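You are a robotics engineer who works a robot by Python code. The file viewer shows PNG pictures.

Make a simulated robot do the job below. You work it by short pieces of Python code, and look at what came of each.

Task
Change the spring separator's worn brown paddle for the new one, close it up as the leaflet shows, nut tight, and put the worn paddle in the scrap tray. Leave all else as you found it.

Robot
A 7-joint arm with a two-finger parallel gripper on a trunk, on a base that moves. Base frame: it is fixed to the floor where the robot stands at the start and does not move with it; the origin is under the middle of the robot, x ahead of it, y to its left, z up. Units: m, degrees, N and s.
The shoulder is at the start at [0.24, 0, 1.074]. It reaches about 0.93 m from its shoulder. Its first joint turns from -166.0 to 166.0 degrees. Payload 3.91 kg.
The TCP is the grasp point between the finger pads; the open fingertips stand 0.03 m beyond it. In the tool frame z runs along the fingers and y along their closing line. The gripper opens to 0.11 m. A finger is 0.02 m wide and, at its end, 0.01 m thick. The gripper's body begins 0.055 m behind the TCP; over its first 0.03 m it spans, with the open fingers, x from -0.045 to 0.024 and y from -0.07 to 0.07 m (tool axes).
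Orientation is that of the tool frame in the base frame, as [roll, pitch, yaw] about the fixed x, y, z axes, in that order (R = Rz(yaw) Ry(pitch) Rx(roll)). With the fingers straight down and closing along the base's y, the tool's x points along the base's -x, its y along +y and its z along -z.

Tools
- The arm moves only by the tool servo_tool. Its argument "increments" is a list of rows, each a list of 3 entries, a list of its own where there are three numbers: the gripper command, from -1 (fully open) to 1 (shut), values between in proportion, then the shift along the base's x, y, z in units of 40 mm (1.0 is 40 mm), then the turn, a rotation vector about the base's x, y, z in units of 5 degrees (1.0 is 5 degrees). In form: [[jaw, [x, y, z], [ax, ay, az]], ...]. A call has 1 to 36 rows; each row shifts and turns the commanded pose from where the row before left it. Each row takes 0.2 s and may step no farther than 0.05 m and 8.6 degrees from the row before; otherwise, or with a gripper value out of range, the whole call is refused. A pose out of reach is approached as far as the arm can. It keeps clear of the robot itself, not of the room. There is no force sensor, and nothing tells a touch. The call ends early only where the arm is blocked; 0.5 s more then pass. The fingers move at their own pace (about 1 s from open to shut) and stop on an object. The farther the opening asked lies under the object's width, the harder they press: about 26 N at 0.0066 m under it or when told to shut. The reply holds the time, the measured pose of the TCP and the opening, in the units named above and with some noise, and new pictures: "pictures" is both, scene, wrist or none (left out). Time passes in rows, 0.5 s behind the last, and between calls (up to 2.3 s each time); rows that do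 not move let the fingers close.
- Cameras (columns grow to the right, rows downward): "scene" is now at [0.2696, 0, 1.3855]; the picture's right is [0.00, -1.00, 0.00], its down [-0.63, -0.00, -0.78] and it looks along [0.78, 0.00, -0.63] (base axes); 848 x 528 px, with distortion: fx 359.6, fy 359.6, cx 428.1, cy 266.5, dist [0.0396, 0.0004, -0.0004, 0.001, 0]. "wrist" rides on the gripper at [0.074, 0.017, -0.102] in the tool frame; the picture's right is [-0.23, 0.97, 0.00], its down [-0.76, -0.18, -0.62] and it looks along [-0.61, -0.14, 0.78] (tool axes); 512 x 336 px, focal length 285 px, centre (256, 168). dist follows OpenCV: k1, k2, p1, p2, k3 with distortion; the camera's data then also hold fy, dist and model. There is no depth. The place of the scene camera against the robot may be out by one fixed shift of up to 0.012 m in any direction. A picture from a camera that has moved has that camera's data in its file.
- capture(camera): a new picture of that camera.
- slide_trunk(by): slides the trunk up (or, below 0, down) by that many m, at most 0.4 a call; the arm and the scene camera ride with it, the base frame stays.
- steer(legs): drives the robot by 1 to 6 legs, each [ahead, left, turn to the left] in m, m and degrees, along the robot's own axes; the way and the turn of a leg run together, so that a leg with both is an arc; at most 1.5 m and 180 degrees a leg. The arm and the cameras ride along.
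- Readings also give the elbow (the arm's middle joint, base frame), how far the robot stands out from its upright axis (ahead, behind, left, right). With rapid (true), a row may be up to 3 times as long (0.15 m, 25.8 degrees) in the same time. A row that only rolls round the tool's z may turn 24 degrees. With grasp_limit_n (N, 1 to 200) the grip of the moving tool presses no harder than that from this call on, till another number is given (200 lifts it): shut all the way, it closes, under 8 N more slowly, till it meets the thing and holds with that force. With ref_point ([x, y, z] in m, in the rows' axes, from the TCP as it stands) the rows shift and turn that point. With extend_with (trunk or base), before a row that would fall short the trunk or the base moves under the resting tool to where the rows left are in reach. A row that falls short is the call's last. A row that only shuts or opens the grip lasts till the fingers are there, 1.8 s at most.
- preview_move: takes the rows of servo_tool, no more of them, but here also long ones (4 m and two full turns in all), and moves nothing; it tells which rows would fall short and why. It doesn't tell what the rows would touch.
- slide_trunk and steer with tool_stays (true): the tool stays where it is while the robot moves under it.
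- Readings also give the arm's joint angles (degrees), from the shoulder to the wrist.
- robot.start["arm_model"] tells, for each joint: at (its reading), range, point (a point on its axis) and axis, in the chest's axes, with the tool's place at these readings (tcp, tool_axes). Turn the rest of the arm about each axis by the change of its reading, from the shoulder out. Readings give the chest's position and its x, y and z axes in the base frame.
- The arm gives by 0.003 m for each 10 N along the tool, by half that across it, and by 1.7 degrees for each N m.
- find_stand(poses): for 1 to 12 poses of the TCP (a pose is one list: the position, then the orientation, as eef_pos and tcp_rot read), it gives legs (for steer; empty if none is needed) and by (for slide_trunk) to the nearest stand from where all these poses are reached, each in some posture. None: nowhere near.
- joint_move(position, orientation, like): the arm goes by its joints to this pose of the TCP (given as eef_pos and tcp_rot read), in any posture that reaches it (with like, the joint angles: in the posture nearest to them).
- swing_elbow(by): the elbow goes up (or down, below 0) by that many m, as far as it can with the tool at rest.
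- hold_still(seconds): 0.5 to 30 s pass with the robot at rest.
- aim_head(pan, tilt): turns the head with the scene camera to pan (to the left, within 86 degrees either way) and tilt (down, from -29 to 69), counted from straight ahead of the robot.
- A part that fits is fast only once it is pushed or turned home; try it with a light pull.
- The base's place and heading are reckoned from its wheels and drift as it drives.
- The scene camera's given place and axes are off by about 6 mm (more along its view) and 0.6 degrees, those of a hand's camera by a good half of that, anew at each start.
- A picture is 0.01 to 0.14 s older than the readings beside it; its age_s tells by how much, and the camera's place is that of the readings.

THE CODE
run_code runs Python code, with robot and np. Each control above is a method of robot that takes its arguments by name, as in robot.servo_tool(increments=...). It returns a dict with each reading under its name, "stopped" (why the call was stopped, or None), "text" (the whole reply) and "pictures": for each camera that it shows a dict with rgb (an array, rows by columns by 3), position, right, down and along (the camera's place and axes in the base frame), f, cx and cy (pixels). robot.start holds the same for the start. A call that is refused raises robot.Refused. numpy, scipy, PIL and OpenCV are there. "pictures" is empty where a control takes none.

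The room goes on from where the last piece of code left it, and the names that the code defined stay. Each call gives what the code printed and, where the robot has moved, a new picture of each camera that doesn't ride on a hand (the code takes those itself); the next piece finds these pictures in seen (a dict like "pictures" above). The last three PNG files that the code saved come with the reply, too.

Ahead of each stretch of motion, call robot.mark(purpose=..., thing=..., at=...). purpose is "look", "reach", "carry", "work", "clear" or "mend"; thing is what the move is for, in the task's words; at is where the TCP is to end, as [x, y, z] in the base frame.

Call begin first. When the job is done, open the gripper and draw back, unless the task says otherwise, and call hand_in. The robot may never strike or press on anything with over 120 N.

Request:
begin()

```text
The code runs in /workdir/runs/start0.
time: 0.0
eef_pos: [0.4667, 0.204, 1.0819]
tcp_rot: [-179.9, 0.0, -179.9]
grip_width: 0.1098
joint angles: [-108.0, 99.9, 56.1, 129.4, 59.5, 108.4, 150.5]
elbow: [0.1597, 0.3406, 1.1589]
trunk travel left (down, up): [-0.589, 0.094]
robot x, y, heading: [-0.0013, 0.0011, 0.2]
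stands out: [0.516, 0.34, 0.418, 0.34]
chest position: [0.1393, -0.0, 1.0744]
chest axes: [[1.0, 0.0, 0.0], [0.0, 1.0, 0.0], [0.0, 0.0, 1.0]]
head pan, tilt: [0.0, 38.9]
at 0 s; pictures: scene
```

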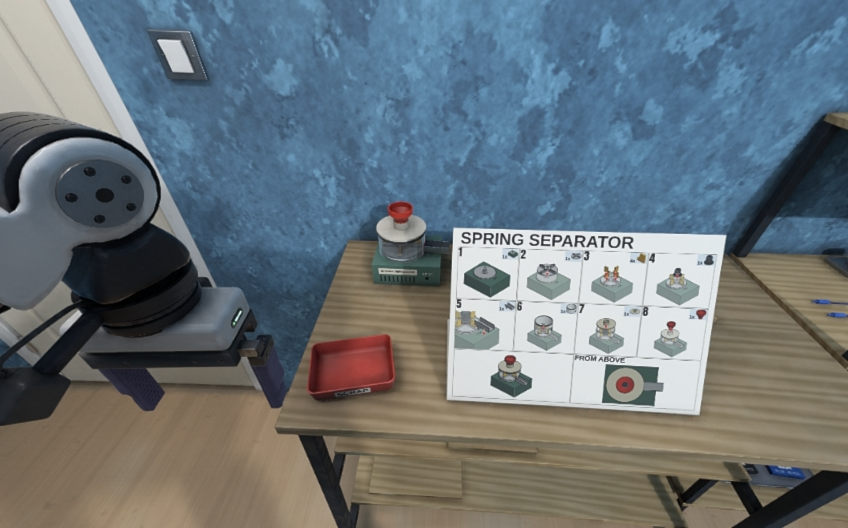

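```python
from PIL import Image
import os
print(os.getcwd())
print({k:(v if k not in('pictures',) else None) for k,v in robot.start.items()})
p=robot.capture(camera='scene')['pictures']['scene']
print({k:v for k,v in p.items() if k!='rgb'})
im=Image.fromarray(p['rgb'])
im.crop((440,220,730,420)).resize((1450,1000),Image.LANCZOS).save('a.png')
im.crop((340,190,480,300)).resize((1120,880),Image.LANCZOS).save('b.png')
w=robot.capture(camera='wrist')['pictures']['wrist']
Image.fromarray(w['rgb']).save('c.png')
```

```text
/workdir/runs/start0
{'stopped': None, 'text': 'time: 0.0\neef_pos: [0.4667, 0.204, 1.0819]\ntcp_rot: [-179.9, 0.0, -179.9]\ngrip_width: 0.1098\njoint angles: [-108.0, 99.9, 56.1, 129.4, 59.5, 108.4, 150.5]\nelbow: [0.1597, 0.3406, 1.1589]\ntrunk travel left (down, up): [-0.589, 0.094]\nrobot x, y, heading: [-0.0013, 0.0011, 0.2]\nstands out: [0.516, 0.34, 0.418, 0.34]\nchest position: [0.1393, -0.0, 1.0744]\nchest axes: [[1.0, 0.0, 0.0], [0.0, 1.0, 0.0], [0.0, 0.0, 1.0]]\nhead pan, tilt: [0.0, 38.9]', 'time': 0.0, 'eef_pos': [0.4667, 0.204, 1.0819], 'tcp_rot': [-179.9, 0.0, -179.9], 'grip_width': 0.1098, 'joint angles': [-108.0, 99.9, 56.1, 129.4, 59.5, 108.4, 150.5], 'elbow': [0.1597, 0.3406, 1.1589], 'trunk travel left (down, up)': [-0.589, 0.094], 'robot x, y, heading': [-0.0013, 0.0011, 0.2], 'stands out': [0.516, 0.34, 0.418, 0.34], 'chest position': [0.1393, -0.0, 1.0744], 'chest axes': [[1.0, 0.0, 0.0], [0.0, 1.0, 0.0], [0.0, 0.0, 1.0]], 'head pan, tilt': [0.0, 38.9], 'pictures': None, 'arm_model': {'at': [-108.04, 99.89, 56.14, 129.35, 59.49, 108.39, 150.54], 'range': [[-164.0, 164.0], [-66.0, 124.0], [-147.0, 147.0], [2.0, 147.0], [-164.0, 164.0], [-115.0, 115.0], [-172.0, 172.0]], 'point': [[0.1, 0.0, 0.1], [0.1, 0.0, 0.0], [0.067, 0.1012, 0.0186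], [0.0191, 0.3431, 0.0812], [0.1243, 0.3187, 0.1345], [0.3268, 0.2048, 0.2118], [0.3267, 0.2047, 0.1418]], 'axis': [[0.0, 0.0, -1.0], [0.9508, 0.3097, 0.0], [-0.3051, 0.9367, 0.1718], [0.4856, 0.3082, -0.818], [0.8269, -0.4655, 0.3155], [0.4908, 0.8713, -0.0011], [-0.0005, -0.0009, -1.0]], 'slides': [False, False, False, False, False, False, False], 'tcp': [0.3267, 0.2046, 0.0068], 'tool_axes': [[-1.0, -0.0012, 0.0005], [-0.0012, 1.0, -0.0009], [-0.0005, -0.0009, -1.0]]}}
{'position': array([0.2696, 0.    , 1.3855]), 'right': array([ 1.e-04, -1.e+00,  0.e+00]), 'down': array([-6.279e-01, -1.000e-04, -7.783e-01]), 'along': array([ 7.783e-01,  1.000e-04, -6.279e-01]), 'f': 359.6, 'cx': 428.1, 'cy': 266.5, 'fy': 359.6, 'dist': array([ 0.0396,  0.0004, -0.0004,  0.001 ,  0.    ]), 'model': 'radial', 'age_s': 0.041}
at 0 s; pictures: a.png, b.png, c.png
```

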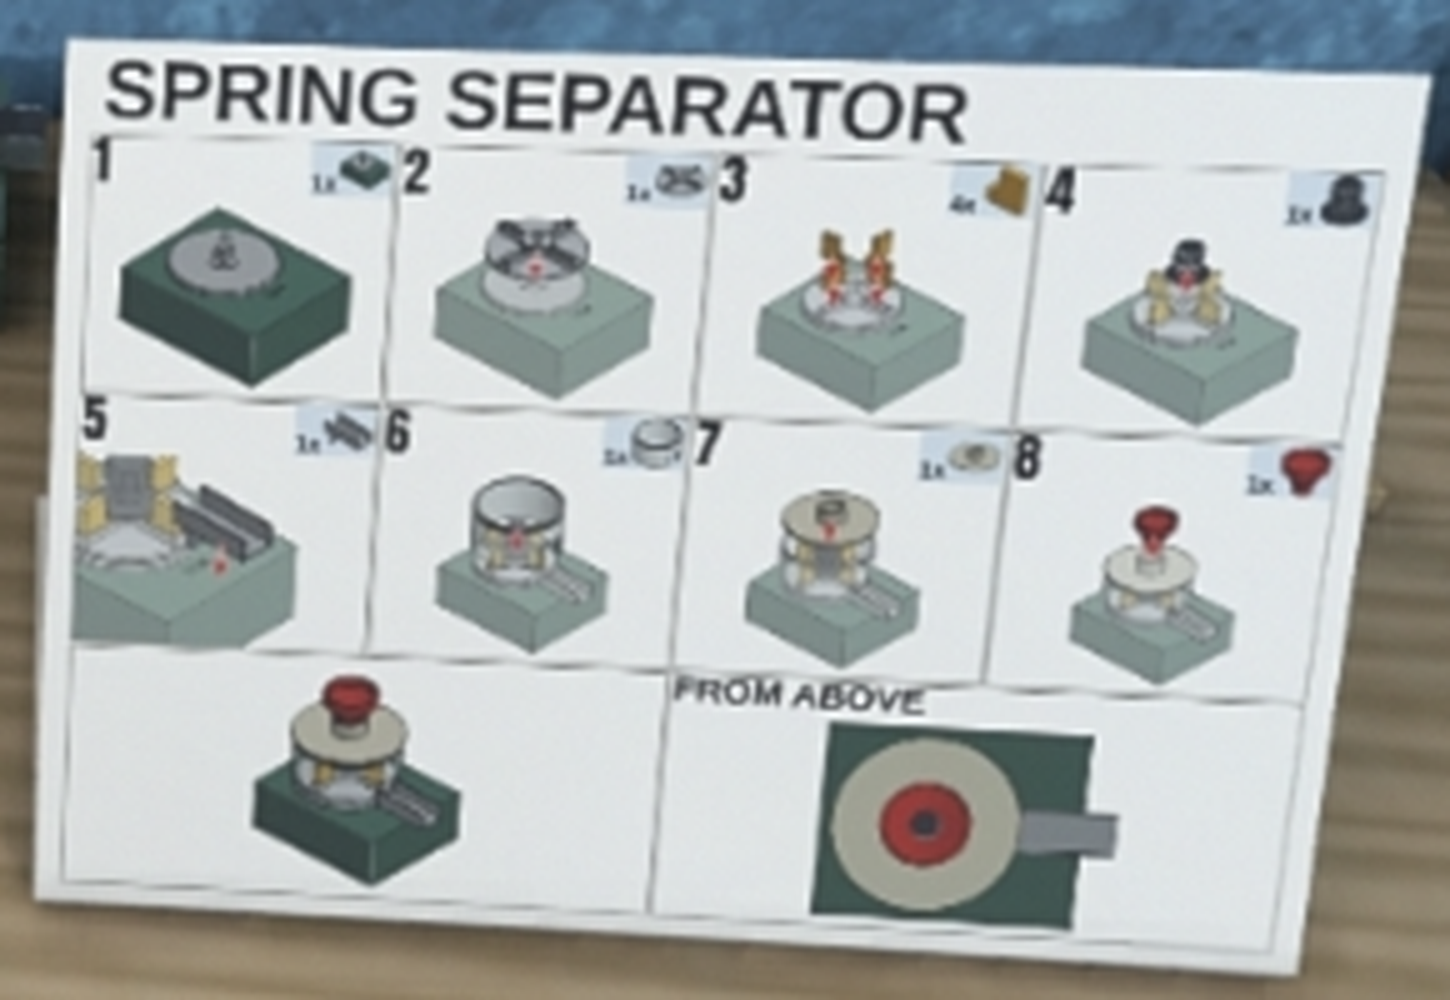

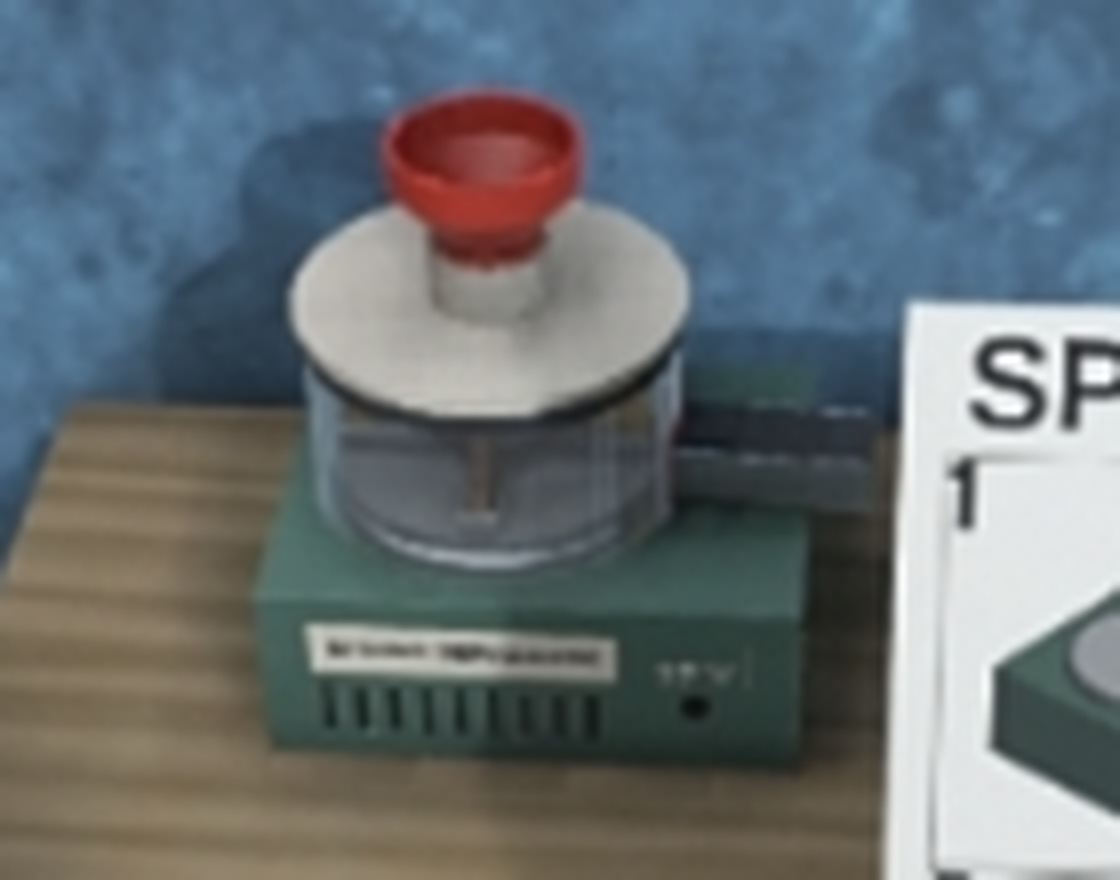

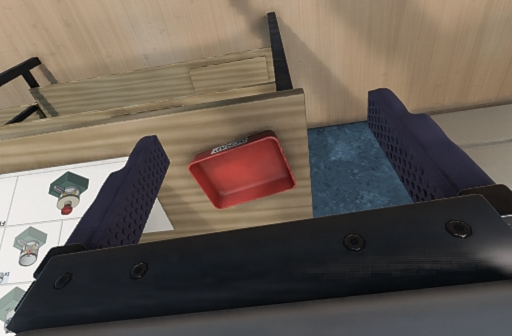

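```python
import cv2
from scipy.spatial.transform import Rotation as Rot
np.set_printoptions(precision=4,suppress=True)
def cap(cam,n=1):
    ps=[robot.capture(camera=cam)['pictures'][cam] for _ in range(n)]
    p=dict(ps[-1]); p['rgb']=np.mean([q['rgb'].astype(float) for q in ps],axis=0).round().astype(np.uint8)
    return p
def KD(p):
    K=np.array([[p['f'],0,p['cx']],[0,p.get('fy',p['f']),p['cy']],[0,0,1.]]); D=np.array(p.get('dist',np.zeros(5)),float)
    return K,D
def Rc(p): return np.stack([p['right'],p['down'],p['along']],1)
def ray(p,u,v):
    K,D=KD(p); x=cv2.undistortPoints(np.array([[[u,v]]],float),K,D)[0,0]
    d=Rc(p)@np.array([x[0],x[1],1.]); return np.array(p['position']),d/np.linalg.norm(d)
def onz(p,u,v,z):
    o,d=ray(p,u,v); return o+d*(z-o[2])/d[2]
def proj(p,P):
    K,D=KD(p); P=np.atleast_2d(np.array(P,float)); X=(P-p['position'])@Rc(p)
    return cv2.projectPoints(X,np.zeros(3),np.zeros(3),K,D)[0][:,0]
def tri(*obs):
    A=np.zeros((3,3));b=np.zeros(3);rs=[]
    for p,u,v in obs:
        o,d=ray(p,u,v);M=np.eye(3)-np.outer(d,d);A+=M;b+=M@o;rs.append((o,M))
    X=np.linalg.solve(A,b); return X,[float(np.linalg.norm(M@(X-o))) for o,M in rs]
def crop(p,box,s,name,grid=True):
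    im=Image.fromarray(p['rgb'] if isinstance(p,dict) else p).crop(box)
    im=im.resize((im.width*s,im.height*s),Image.BICUBIC)
    if grid:
        from PIL import ImageDraw
        d=ImageDraw.Draw(im); st=10 if s>=5 else 20
        for x in range((box[0]//st+1)*st,box[2],st):
            X=(x-box[0]+.5)*s; d.line([X,0,X,7],fill=(255,255,0)); d.text((X+2,7),str(x),fill=(255,255,0))
        for y in range((box[1]//st+1)*st,box[3],st):
            Y=(y-box[1]+.5)*s; d.line([0,Y,7,Y],fill=(255,255,0)); d.text((9,Y-5),str(y),fill=(255,255,0))
    im.save(name)
S0=cap('scene',8); W0=cap('wrist',8)
print({k:v for k,v in W0.items() if k!='rgb'})
crop(S0,(260,310,460,450),6,'a.png'); crop(W0,(150,70,330,240),6,'b.png'); crop(S0,(660,200,848,440),4,'c.png')
```

```text
{'position': array([0.3935, 0.2234, 1.1829]), 'right': array([ 0.2256,  0.9742, -0.0018]), 'down': array([ 0.7618, -0.1752,  0.6236]), 'along': array([ 0.6073, -0.142 , -0.7817]), 'f': 284.7, 'cx': 256.0, 'cy': 168.0, 'age_s': 0.031}
at 0 s; pictures: a.png, b.png, c.png
```

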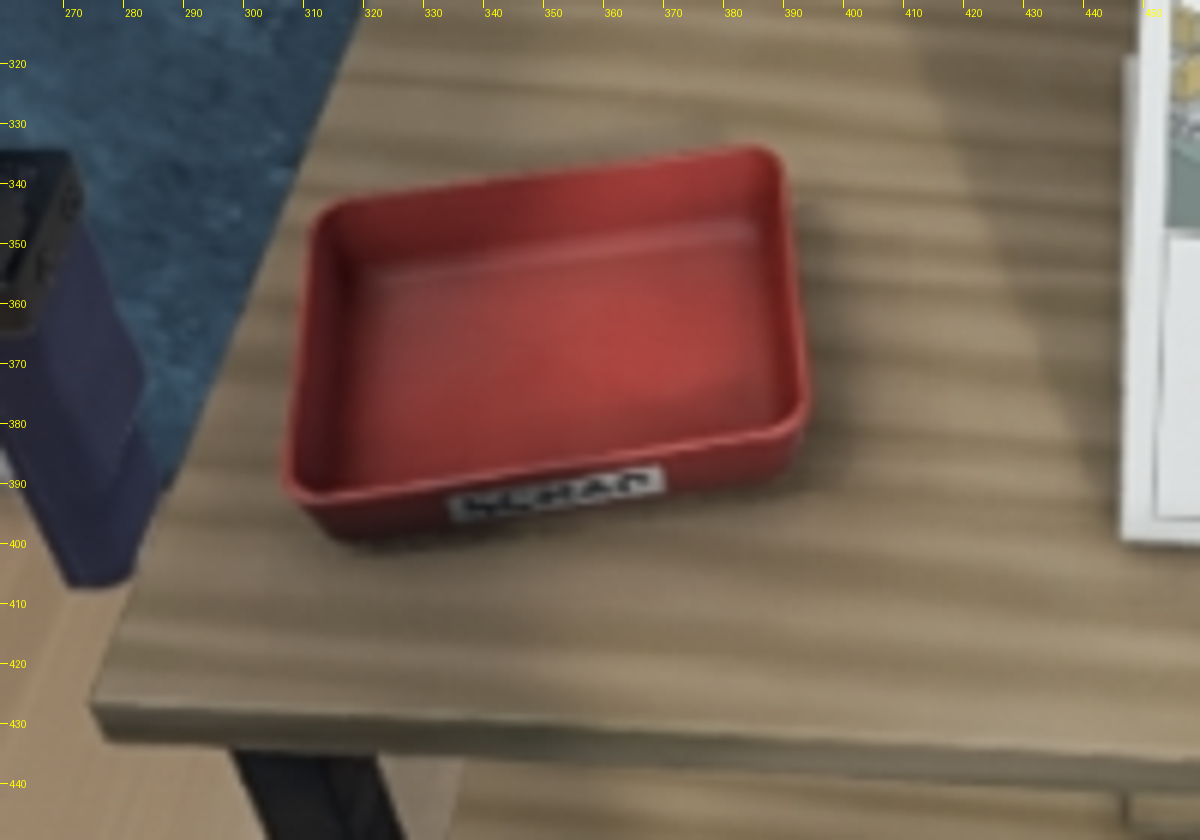

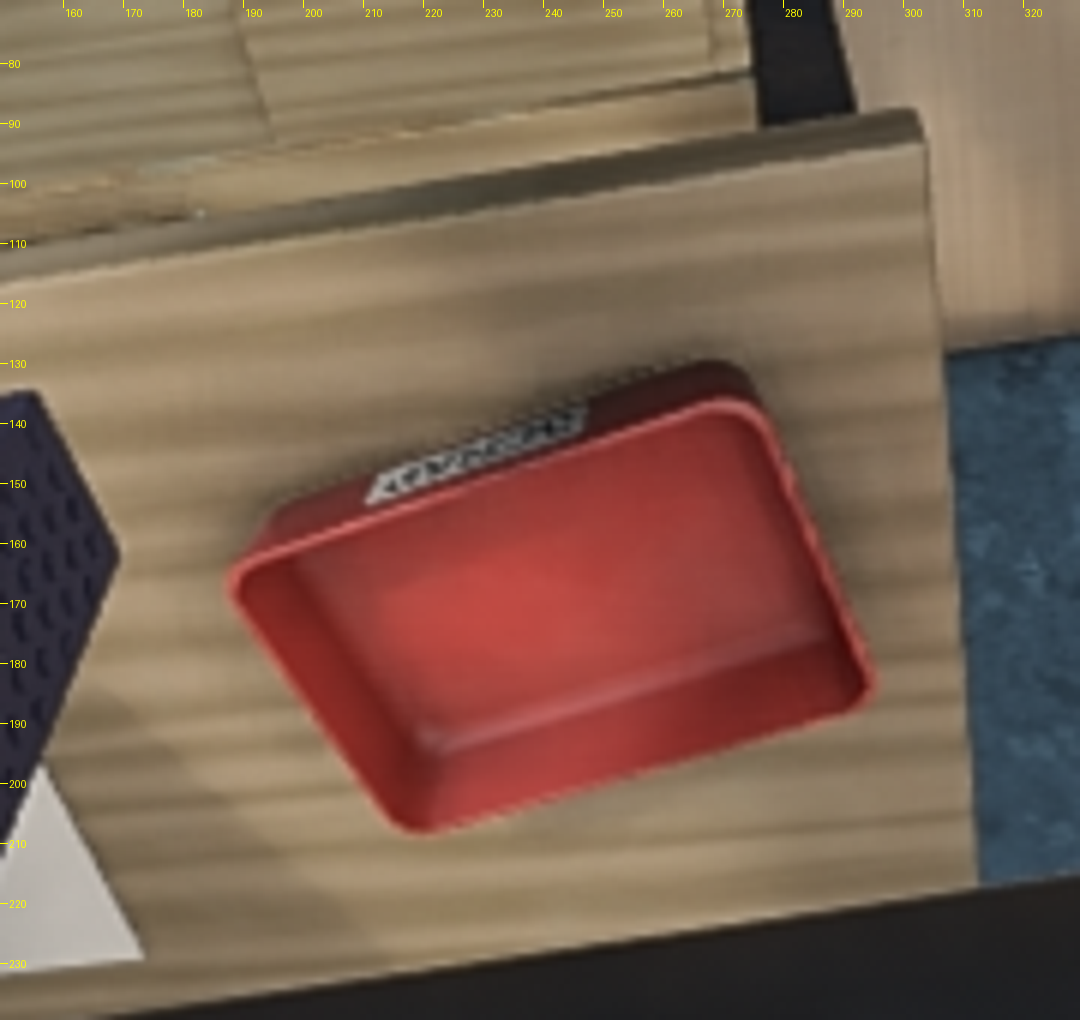

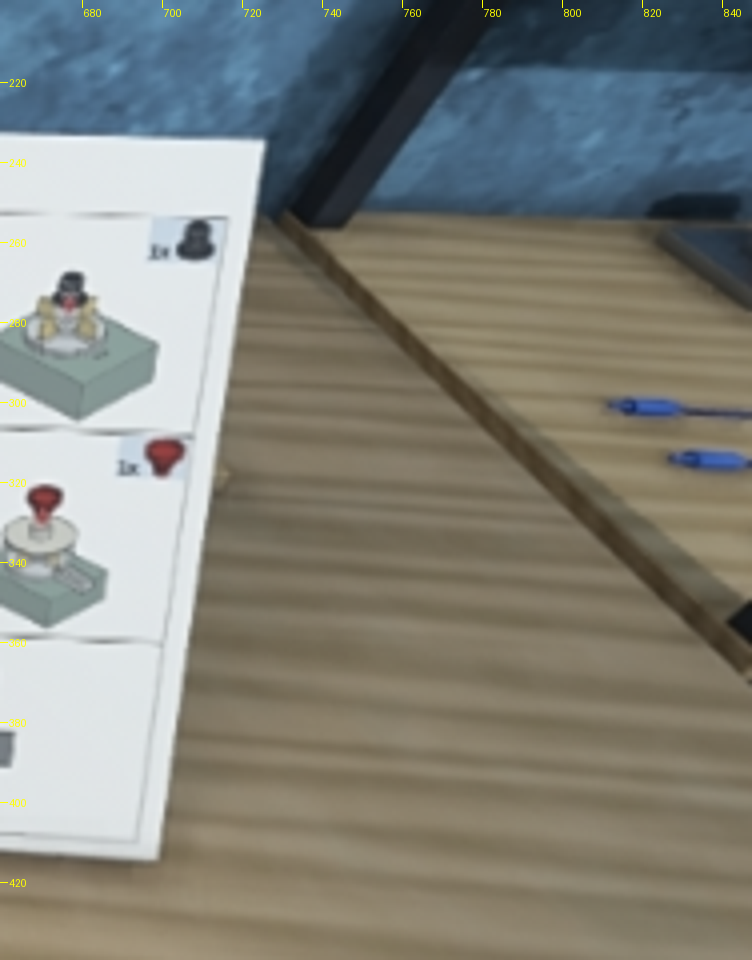

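```python
print('table corner',tri((S0,274.3,426.6),(W0,303.5,93)))
print('scrap label',tri((S0,334.3,392.2),(W0,247,137+4.5)), tri((S0,370,387.3),(W0,210,153.5)))
print('tray corner',tri((S0,308,391.5),(W0,274,136.5)),tri((S0,393,380.5),(W0,187.5,165)),tri((S0,388,334.6),(W0,217,208)))
print('leaflet LL',tri((S0,446.3,399.5),(W0,129,157)))
crop(W0,(0,120,200,300),6,'b.png')
for z in (0.8,0.82,.84):
  print(z,[onz(S0,*uv,z) for uv in [(274.3,426.6),(349,240.5),(374,283.5),(440,286),(446.3,399.5),(699,414),(715,318),(848,452),(727,254)]])
```

```text
table corner (array([0.5669, 0.2495, 0.8126]), [0.0004564687695873021, 0.0004564687695872274])
scrap label (array([0.6123, 0.1587, 0.8358]), [6.515328632816348e-05, 6.51532863282105e-05]) (array([0.6207, 0.0995, 0.8363]), [0.0003245149810704495, 0.00032451498107043743])
tray corner (array([0.6066, 0.1993, 0.8465]), [0.000612650355051254, 0.000612650355051359]) (array([0.6306, 0.0607, 0.8408]), [0.0004247957233029313, 0.00042479572330278887]) (array([0.7275, 0.0773, 0.8455]), [0.0012222864071967268, 0.0012222864071968458])
leaflet LL (array([ 0.6062, -0.0308,  0.8236]), [0.00024765555351913564, 0.0002476555535190943])
0.8 [array([0.5729, 0.255 , 0.8   ]), array([1.113, 0.225, 0.8  ]), array([0.929 , 0.1325, 0.8   ]), array([ 0.9199, -0.0288,  0.8   ]), array([ 0.6201, -0.0321,  0.8   ]), array([ 0.599 , -0.4564,  0.8   ]), array([ 0.8185, -0.6173,  0.8   ]), array([ 0.5443, -0.6396,  0.8   ]), array([ 1.0474, -0.7862,  0.8   ])]
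0.82 [array([0.5625, 0.2463, 0.82  ]), array([1.0842, 0.2173, 0.82  ]), array([0.9065, 0.128 , 0.82  ]), array([ 0.8977, -0.0278,  0.82  ]), array([ 0.6081, -0.031 ,  0.82  ]), array([ 0.5877, -0.4408,  0.82  ]), array([ 0.7997, -0.5962,  0.82  ]), array([ 0.5349, -0.6178,  0.82  ]), array([ 1.0209, -0.7593,  0.82  ])]
0.84 [array([0.5521, 0.2376, 0.84  ]), array([1.0554, 0.2097, 0.84  ]), array([0.884 , 0.1235, 0.84  ]), array([ 0.8755, -0.0269,  0.84  ]), array([ 0.5961, -0.0299,  0.84  ]), array([ 0.5765, -0.4252,  0.84  ]), array([ 0.781 , -0.5751,  0.84  ]), array([ 0.5255, -0.5959,  0.84  ]), array([ 0.9943, -0.7325,  0.84  ])]
at 0 s; pictures: b.png
```

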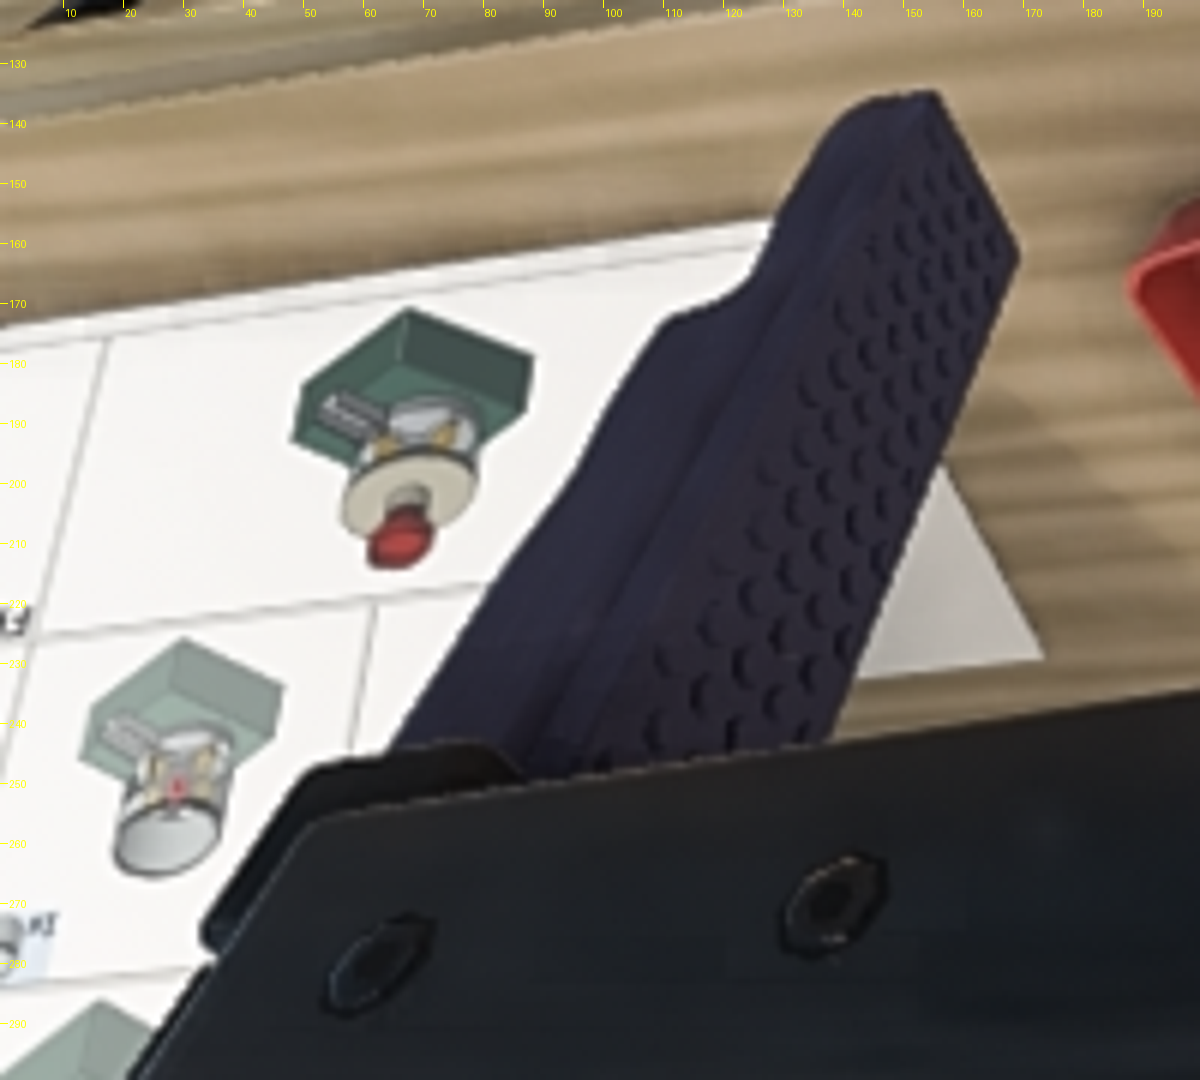

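```python
AM=robot.start['arm_model']
def fk(q,chest=np.array([0.1393,0,1.0744]),Rch=np.eye(3)):
    R=np.eye(3);t=np.zeros(3);pts=[]
    for i in range(7):
        a=np.array(AM['axis'][i]);p=np.array(AM['point'][i])
        pts.append(R@p+t)
        Ri=Rot.from_rotvec(a/np.linalg.norm(a)*np.radians(q[i]-AM['at'][i])).as_matrix()
        t=R@(p-Ri@p)+t; R=R@Ri
    tcp=R@np.array(AM['tcp'])+t
    Rt=R@np.array(AM['tool_axes']).T
    return chest+Rch@tcp,Rch@Rt,np.array([chest+Rch@x for x in pts])
print(fk(AM['at']))
# leaflet top
a=onz(S0,446.3,399.5,0.815);b=onz(S0,699,414,0.815);print(a,b,np.linalg.norm(a-b))
for z in (0.98,1.0,1.02,1.04,1.06):
    c=onz(S0,453.5,227.5,z);d=onz(S0,725.7,234.5,z);print(z,c,d,np.linalg.norm(c-d))
print(onz(W0,173.5,229.3,0.813), onz(S0,446.8,318.5,.813))
P=[[0.975,0.07,0.9,180,0,180],[0.975,0.07,1.1,180,0,180],[0.81,-0.58,0.84,180,0,180],[0.67,0.135,0.88,180,0,180]]
print(robot.find_stand(poses=P)['text'])
print(robot.preview_move(increments=[[-1,[5,-3,0],[0,0,0]]])['text'])
```

```text
(array([0.466 , 0.2046, 1.0812]), array([[-1.    , -0.0012, -0.0005],
       [-0.0012,  1.    , -0.0009],
       [ 0.0005, -0.0009, -1.    ]]), array([[0.2393, 0.    , 1.1744],
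       [0.2393, 0.    , 1.0744],
       [0.2063, 0.1012, 1.093 ],
       [0.1584, 0.3431, 1.1556],
       [0.2636, 0.3187, 1.2089],
       [0.4661, 0.2048, 1.2862],
       [0.466 , 0.2047, 1.2162]]))
[ 0.6111 -0.0313  0.815 ] [ 0.5905 -0.4447  0.815 ] 0.41392787595750485
0.98 [ 0.901  -0.0526  0.98  ] [ 0.8717 -0.5818  0.98  ] 0.5300418426281273
1.0 [ 0.8698 -0.05    1.    ] [ 0.842  -0.5531  1.    ] 0.5038992116723628
1.02 [ 0.8387 -0.0474  1.02  ] [ 0.8123 -0.5244  1.02  ] 0.4777565807165981
1.04 [ 0.8075 -0.0448  1.04  ] [ 0.7826 -0.4957  1.04  ] 0.4516139497608335
1.06 [ 0.7764 -0.0422  1.06  ] [ 0.7529 -0.467   1.06  ] 0.42547131880506883
[ 0.7972 -0.0408  0.813 ] [ 0.8013 -0.0401  0.813 ]
legs: [[0.3, -0.15, 0.0]]
by: 0.0
every row is in reach
at 0 s; pictures: scene
```

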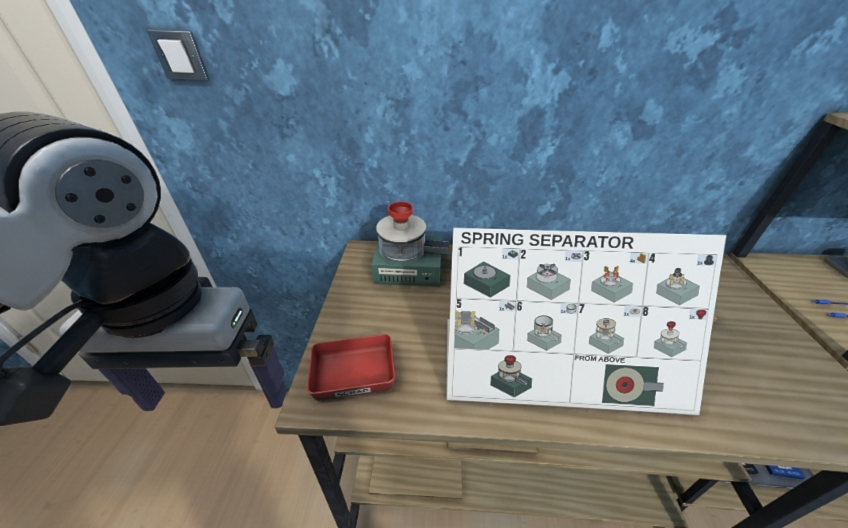

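```python
from scipy.optimize import least_squares
RNG=np.array(AM['range'])
def rpy(r): return Rot.from_euler('xyz',r,degrees=True).as_matrix()
def ik(P,R,q0,chest,Rch=np.eye(3),w=1e-4):
    q0=np.clip(np.array(q0,float),RNG[:,0]+.01,RNG[:,1]-.01)
    def f(q):
        p,Rt,_=fk(q,chest,Rch); return np.r_[p-P,0.2*Rot.from_matrix(Rt@R.T).as_rotvec(),w*0.1*(q-q0)]
    s=least_squares(f,q0,bounds=(RNG[:,0],RNG[:,1])); p,Rt,pts=fk(s.x,chest,Rch)
    return s.x,np.linalg.norm(f(s.x)[:6]),pts
for dx,dy in [(0.17,0.0),(0.17,-0.1),(0.17,-0.2)]:
    ch=np.array([0.1393+dx,dy,1.0744+0.08]);print(dx,dy)
    for P in [(0.975,0.07,0.9),(0.975,0.07,1.12),(0.81,-0.58,0.84),(0.67,0.135,0.88)]:
        q,e,pts=ik(np.array(P),rpy([180,0,180]),AM['at'],ch); print(P,q.round(0),round(e,4),pts[3],pts[5])
for P in ([[0.975,0.07,0.9,180,0,180]],[[0.975,0.07,1.1,180,0,180]],[[0.81,-0.58,0.84,180,0,180]]):
    print(robot.find_stand(poses=P)['text'])
```

```text
0.17 0.0
(0.975, 0.07, 0.9) [-51.  83.  90.  87.  97.  89. 144.] 0.0 [0.6636 0.2539 1.1126] [0.975 0.07  1.105]
(0.975, 0.07, 1.12) [-49. 103.  79.  81.  79. 103. 146.] 0.0 [0.6668 0.2392 1.24  ] [0.975 0.07  1.325]
(0.81, -0.58, 0.84) [ 40.  81.  89.  30.  95.  82. 109.] 0.0 [ 0.6588 -0.2554  1.0965] [ 0.81  -0.58   1.045]
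(0.67, 0.135, 0.88) [-100.   80.  101.  142.  105.   91.  137.] 0.0 [0.3822 0.3541 1.0856] [0.67  0.135 1.085]
0.17 -0.1
(0.975, 0.07, 0.9) [-57.  84.  90.  81.  96.  89. 156.] 0.0 [0.6315 0.1828 1.1157] [0.975 0.07  1.105]
(0.975, 0.07, 1.12) [-55. 102.  79.  75.  81. 103. 158.] 0.0 [0.6383 0.1679 1.236 ] [0.975 0.07  1.325]
(0.81, -0.58, 0.84) [ 15.  78.  90.  69. 101.  86.  96.] 0.0 [ 0.7396 -0.2269  1.0792] [ 0.81  -0.58   1.045]
(0.67, 0.135, 0.88) [-109.   82.   99.  132.  102.   89.  156.] 0.0 [0.3267 0.248  1.1002] [0.67  0.135 1.085]
0.17 -0.2
(0.975, 0.07, 0.9) [-61.  84.  90.  70.  95.  88. 170.] 0.0 [0.6144 0.0959 1.1194] [0.975 0.07  1.105]
(0.975, 0.07, 1.12) [-57.  98.  74.  64.  90. 108. 172.] 0.0013 [0.63   0.0804 1.2138] [0.9741 0.0692 1.3249]
(0.81, -0.58, 0.84) [ -2.  75.  91.  89. 105.  89.  93.] 0.0 [ 0.7581 -0.2224  1.0613] [ 0.81   -0.5801  1.045 ]
(0.67, 0.135, 0.88) [-111.   91.  102.  118.   94.   79.  172.] 0.0 [0.3154 0.1493 1.1552] [0.67  0.135 1.085]
legs: [[0.225, 0.0, 0.0]]
by: 0.0
legs: [[0.225, 0.0, 0.0]]
by: 0.0
legs: [[0.225, -0.15, 0.0]]
by: 0.0
at 0 s; pictures: scene
```

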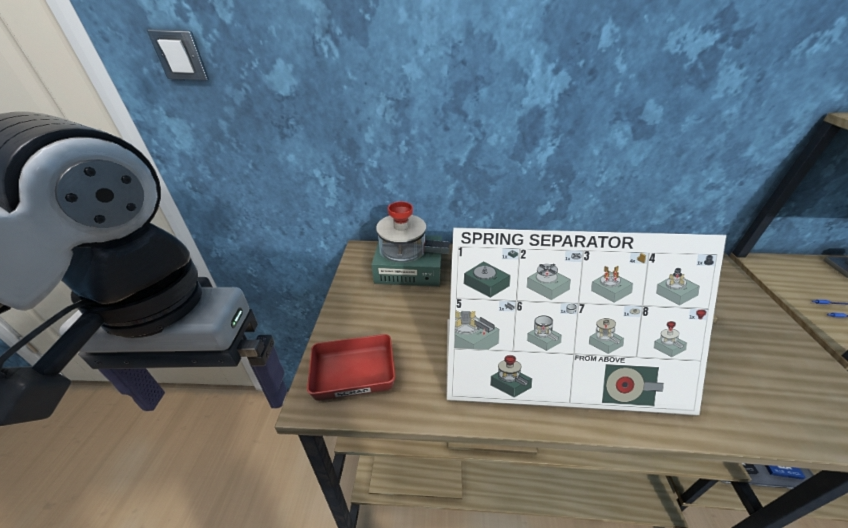

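```python
robot.mark(purpose='reach',thing='spring separator',at=[0.647,0.184,1.17])
r=robot.slide_trunk(by=0.085); print(r['text'])
S1=cap('scene',8)
r=robot.steer(legs=[[0.18,-0.02,0]]); print(r['text']); last=r
S2=cap('scene',8); W2=cap('wrist',8)
print({k:v for k,v in S2.items() if k!='rgb'})
Image.fromarray(W2['rgb']).resize((1024,672)).save('c.png')
```

```text
time: 1.5
eef_pos: [0.4666, 0.2048, 1.1648]
tcp_rot: [-179.9, 0.0, -179.9]
grip_width: 0.1098
joint angles: [-108.1, 100.1, 56.0, 129.2, 59.3, 108.4, 150.6]
elbow: [0.1587, 0.3447, 1.2389]
trunk travel left (down, up): [-0.674, 0.009]
robot x, y, heading: [-0.0013, 0.0011, 0.2]
stands out: [0.516, 0.34, 0.417, 0.34]
chest position: [0.1397, -0.0009, 1.1569]
chest axes: [[1.0, 0.0, -0.0002], [0.0, 1.0, -0.0001], [0.0002, 0.0001, 1.0]]
head pan, tilt: [0.0, 38.9]
time: 3.3
eef_pos: [0.6473, 0.1826, 1.1651]
tcp_rot: [180.0, -0.1, -180.0]
grip_width: 0.1098
joint angles: [-108.0, 100.1, 56.0, 129.1, 59.2, 108.4, 150.6]
elbow: [0.3399, 0.3228, 1.2376]
trunk travel left (down, up): [-0.671, 0.011]
robot x, y, heading: [0.182, -0.0205, -0.2]
stands out: [0.517, 0.34, 0.417, 0.34]
chest position: [0.3207, -0.0214, 1.1558]
chest axes: [[1.0, -0.0017, -0.0005], [0.0017, 1.0, 0.0], [0.0005, 0.0, 1.0]]
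head pan, tilt: [0.0, 38.9]
{'position': array([ 0.4504, -0.0214,  1.4681]), 'right': array([-0.0016, -1.    ,  0.    ]), 'down': array([-0.6284,  0.001 , -0.7779]), 'along': array([ 0.7779, -0.0012, -0.6284]), 'f': 359.6, 'cx': 428.1, 'cy': 266.5, 'fy': 359.6, 'dist': array([ 0.0396,  0.0004, -0.0004,  0.001 ,  0.    ]), 'model': 'radial', 'age_s': 0.02}
at 3 s; pictures: scene, c.png
```

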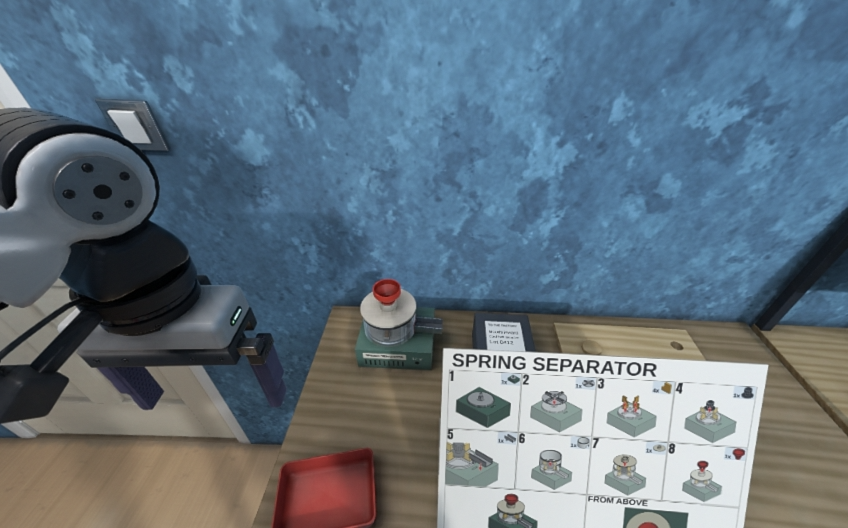

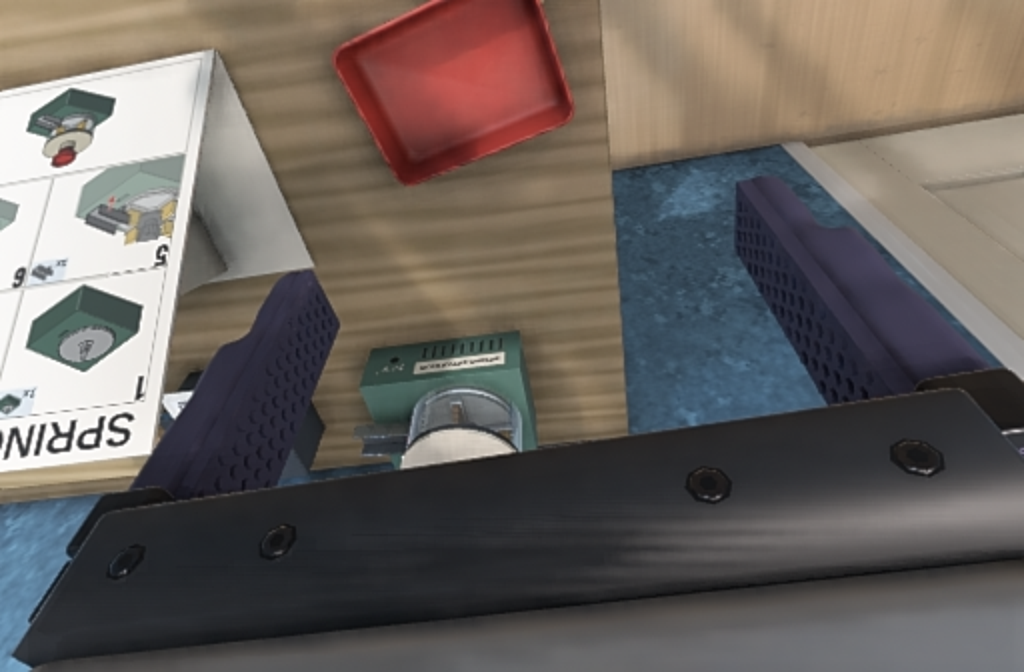

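```python
crop(S2,(455,295,725,375),6,'a.png'); crop(S2,(345,270,455,380),10,'b.png'); crop(S2,(440,345,770,528),5,'c.png',False)
```

```text
at 3 s; pictures: a.png, b.png, c.png
```

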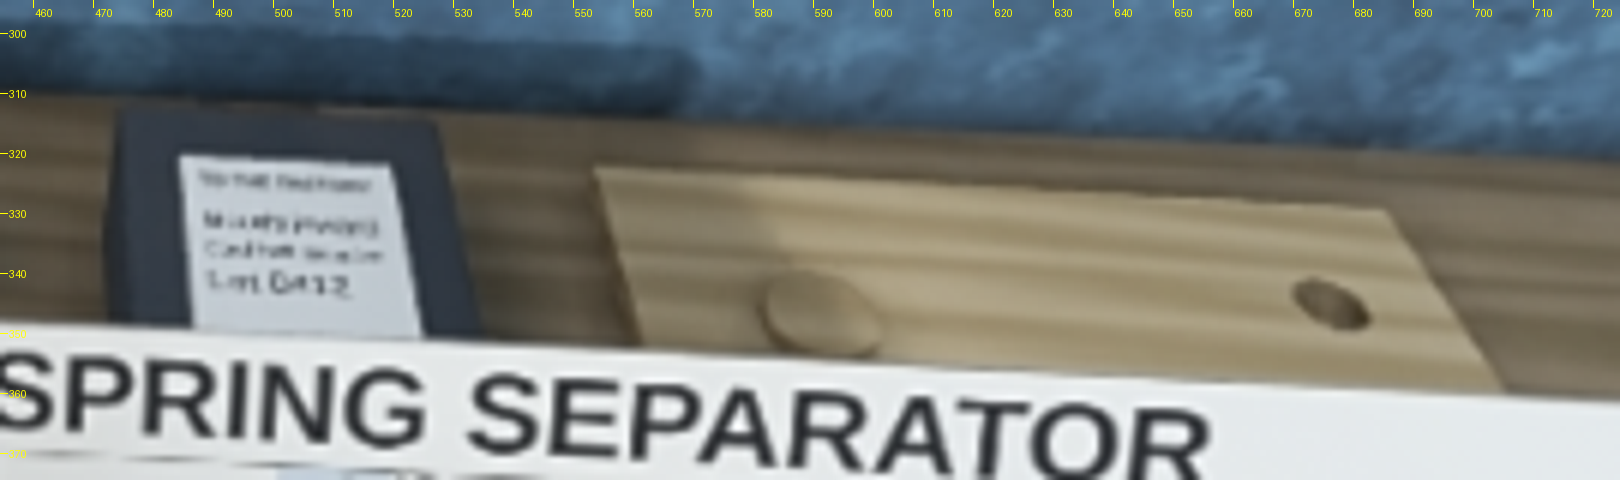

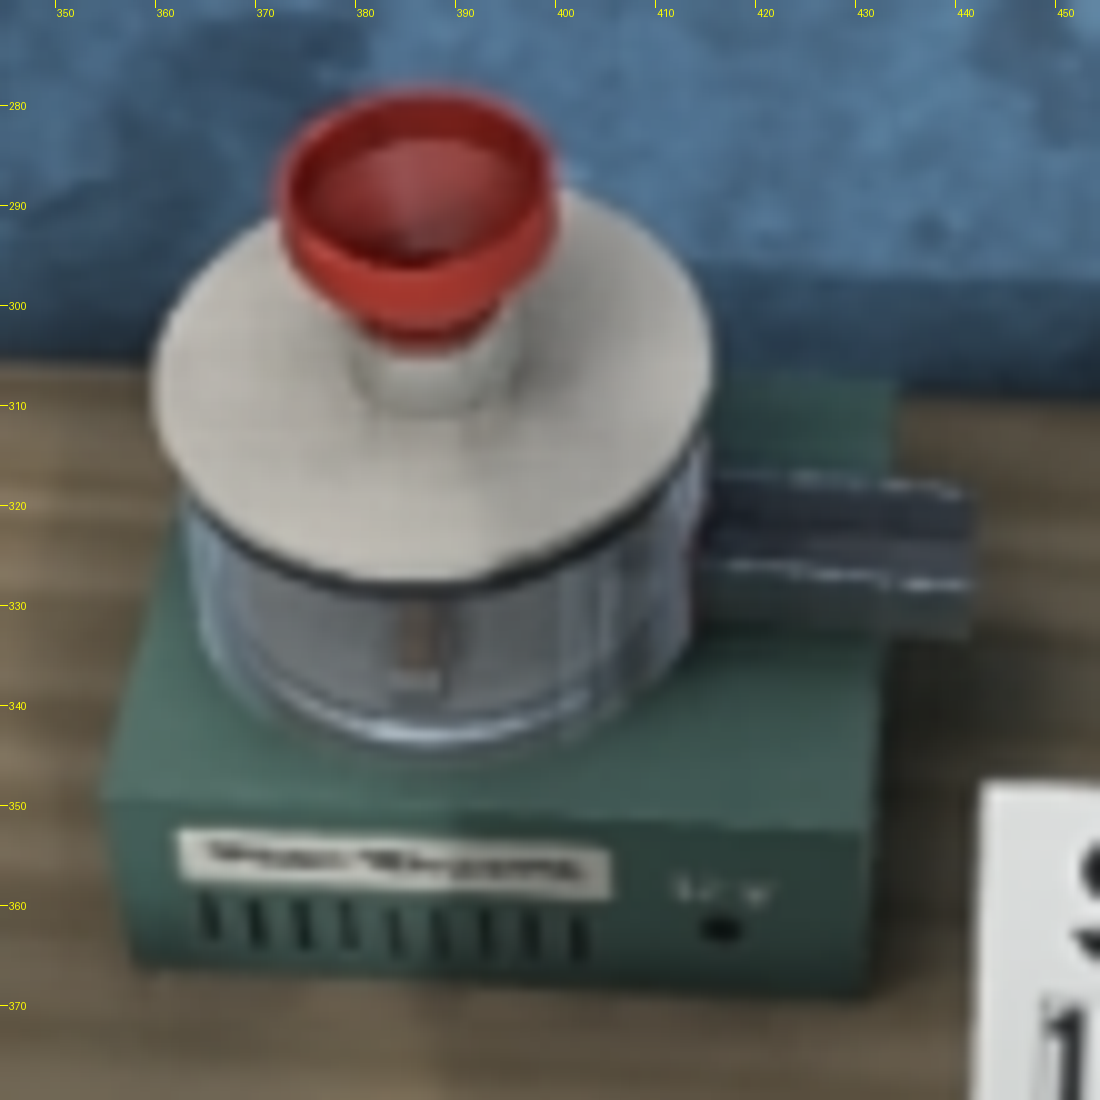

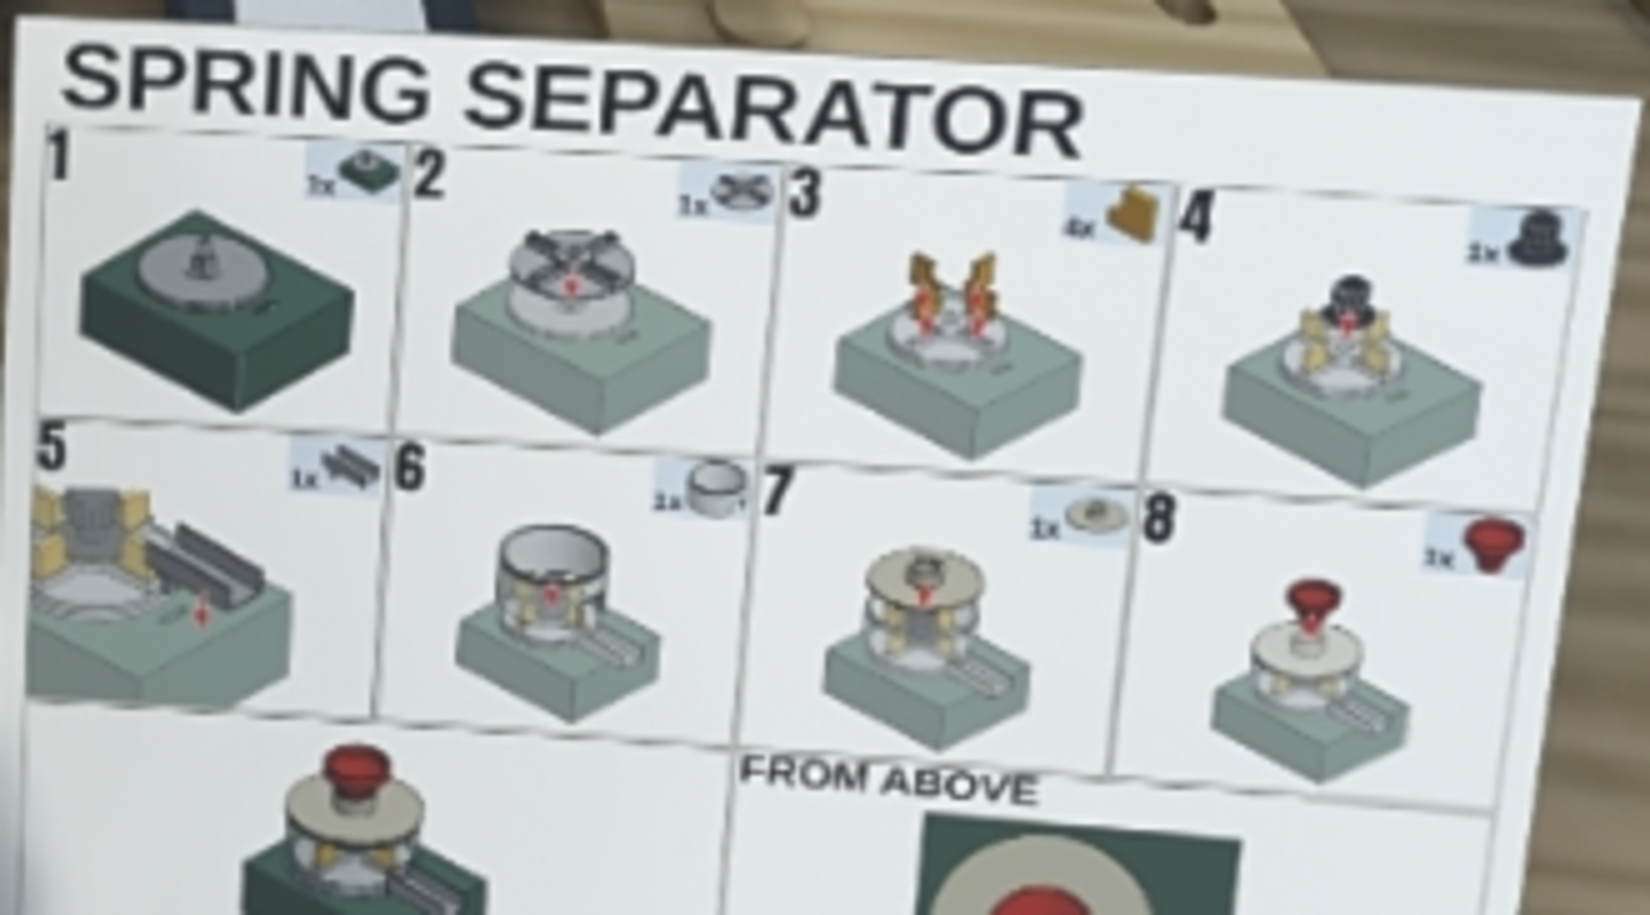

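```python
crop(S0,(360,190,460,295),10,'a.png'); crop(W2,(165,155,285,245),10,'b.png')
for z in (0.825,0.835):
    print([onz(S2,*uv,z) for uv in [(553.5,322.3),(685.5,329.5),(676.3,345),(591,346.5)]], onz(S0,717,318,z))
print([onz(S2,*uv,0.86) for uv in [(474.5,313),(527,315.5)]])
print([onz(S2,*uv,0.813) for uv in [(332,306),(450,309.5),(720,321),(357.7,366),(431,369)]])
```

```text
[array([ 1.0351, -0.32  ,  0.825 ]), array([ 1.015, -0.613,  0.825]), array([ 0.9701, -0.5687,  0.825 ]), array([ 0.9641, -0.3825,  0.825 ])] [ 0.7951 -0.5949  0.825 ]
[array([ 1.026 , -0.3153,  0.835 ]), array([ 1.0062, -0.6038,  0.835 ]), array([ 0.962 , -0.5602,  0.835 ]), array([ 0.9561, -0.3768,  0.835 ])] [ 0.7857 -0.5843  0.835 ]
[array([ 1.0315, -0.1298,  0.86  ]), array([ 1.0238, -0.2491,  0.86  ])]
[array([1.1017, 0.2223, 0.813 ]), array([ 1.0886, -0.0776,  0.813 ]), array([ 1.053 , -0.7182,  0.813 ]), array([0.9206, 0.1295, 0.813 ]), array([ 0.9125, -0.0282,  0.813 ])]
at 3 s; pictures: a.png, b.png
```

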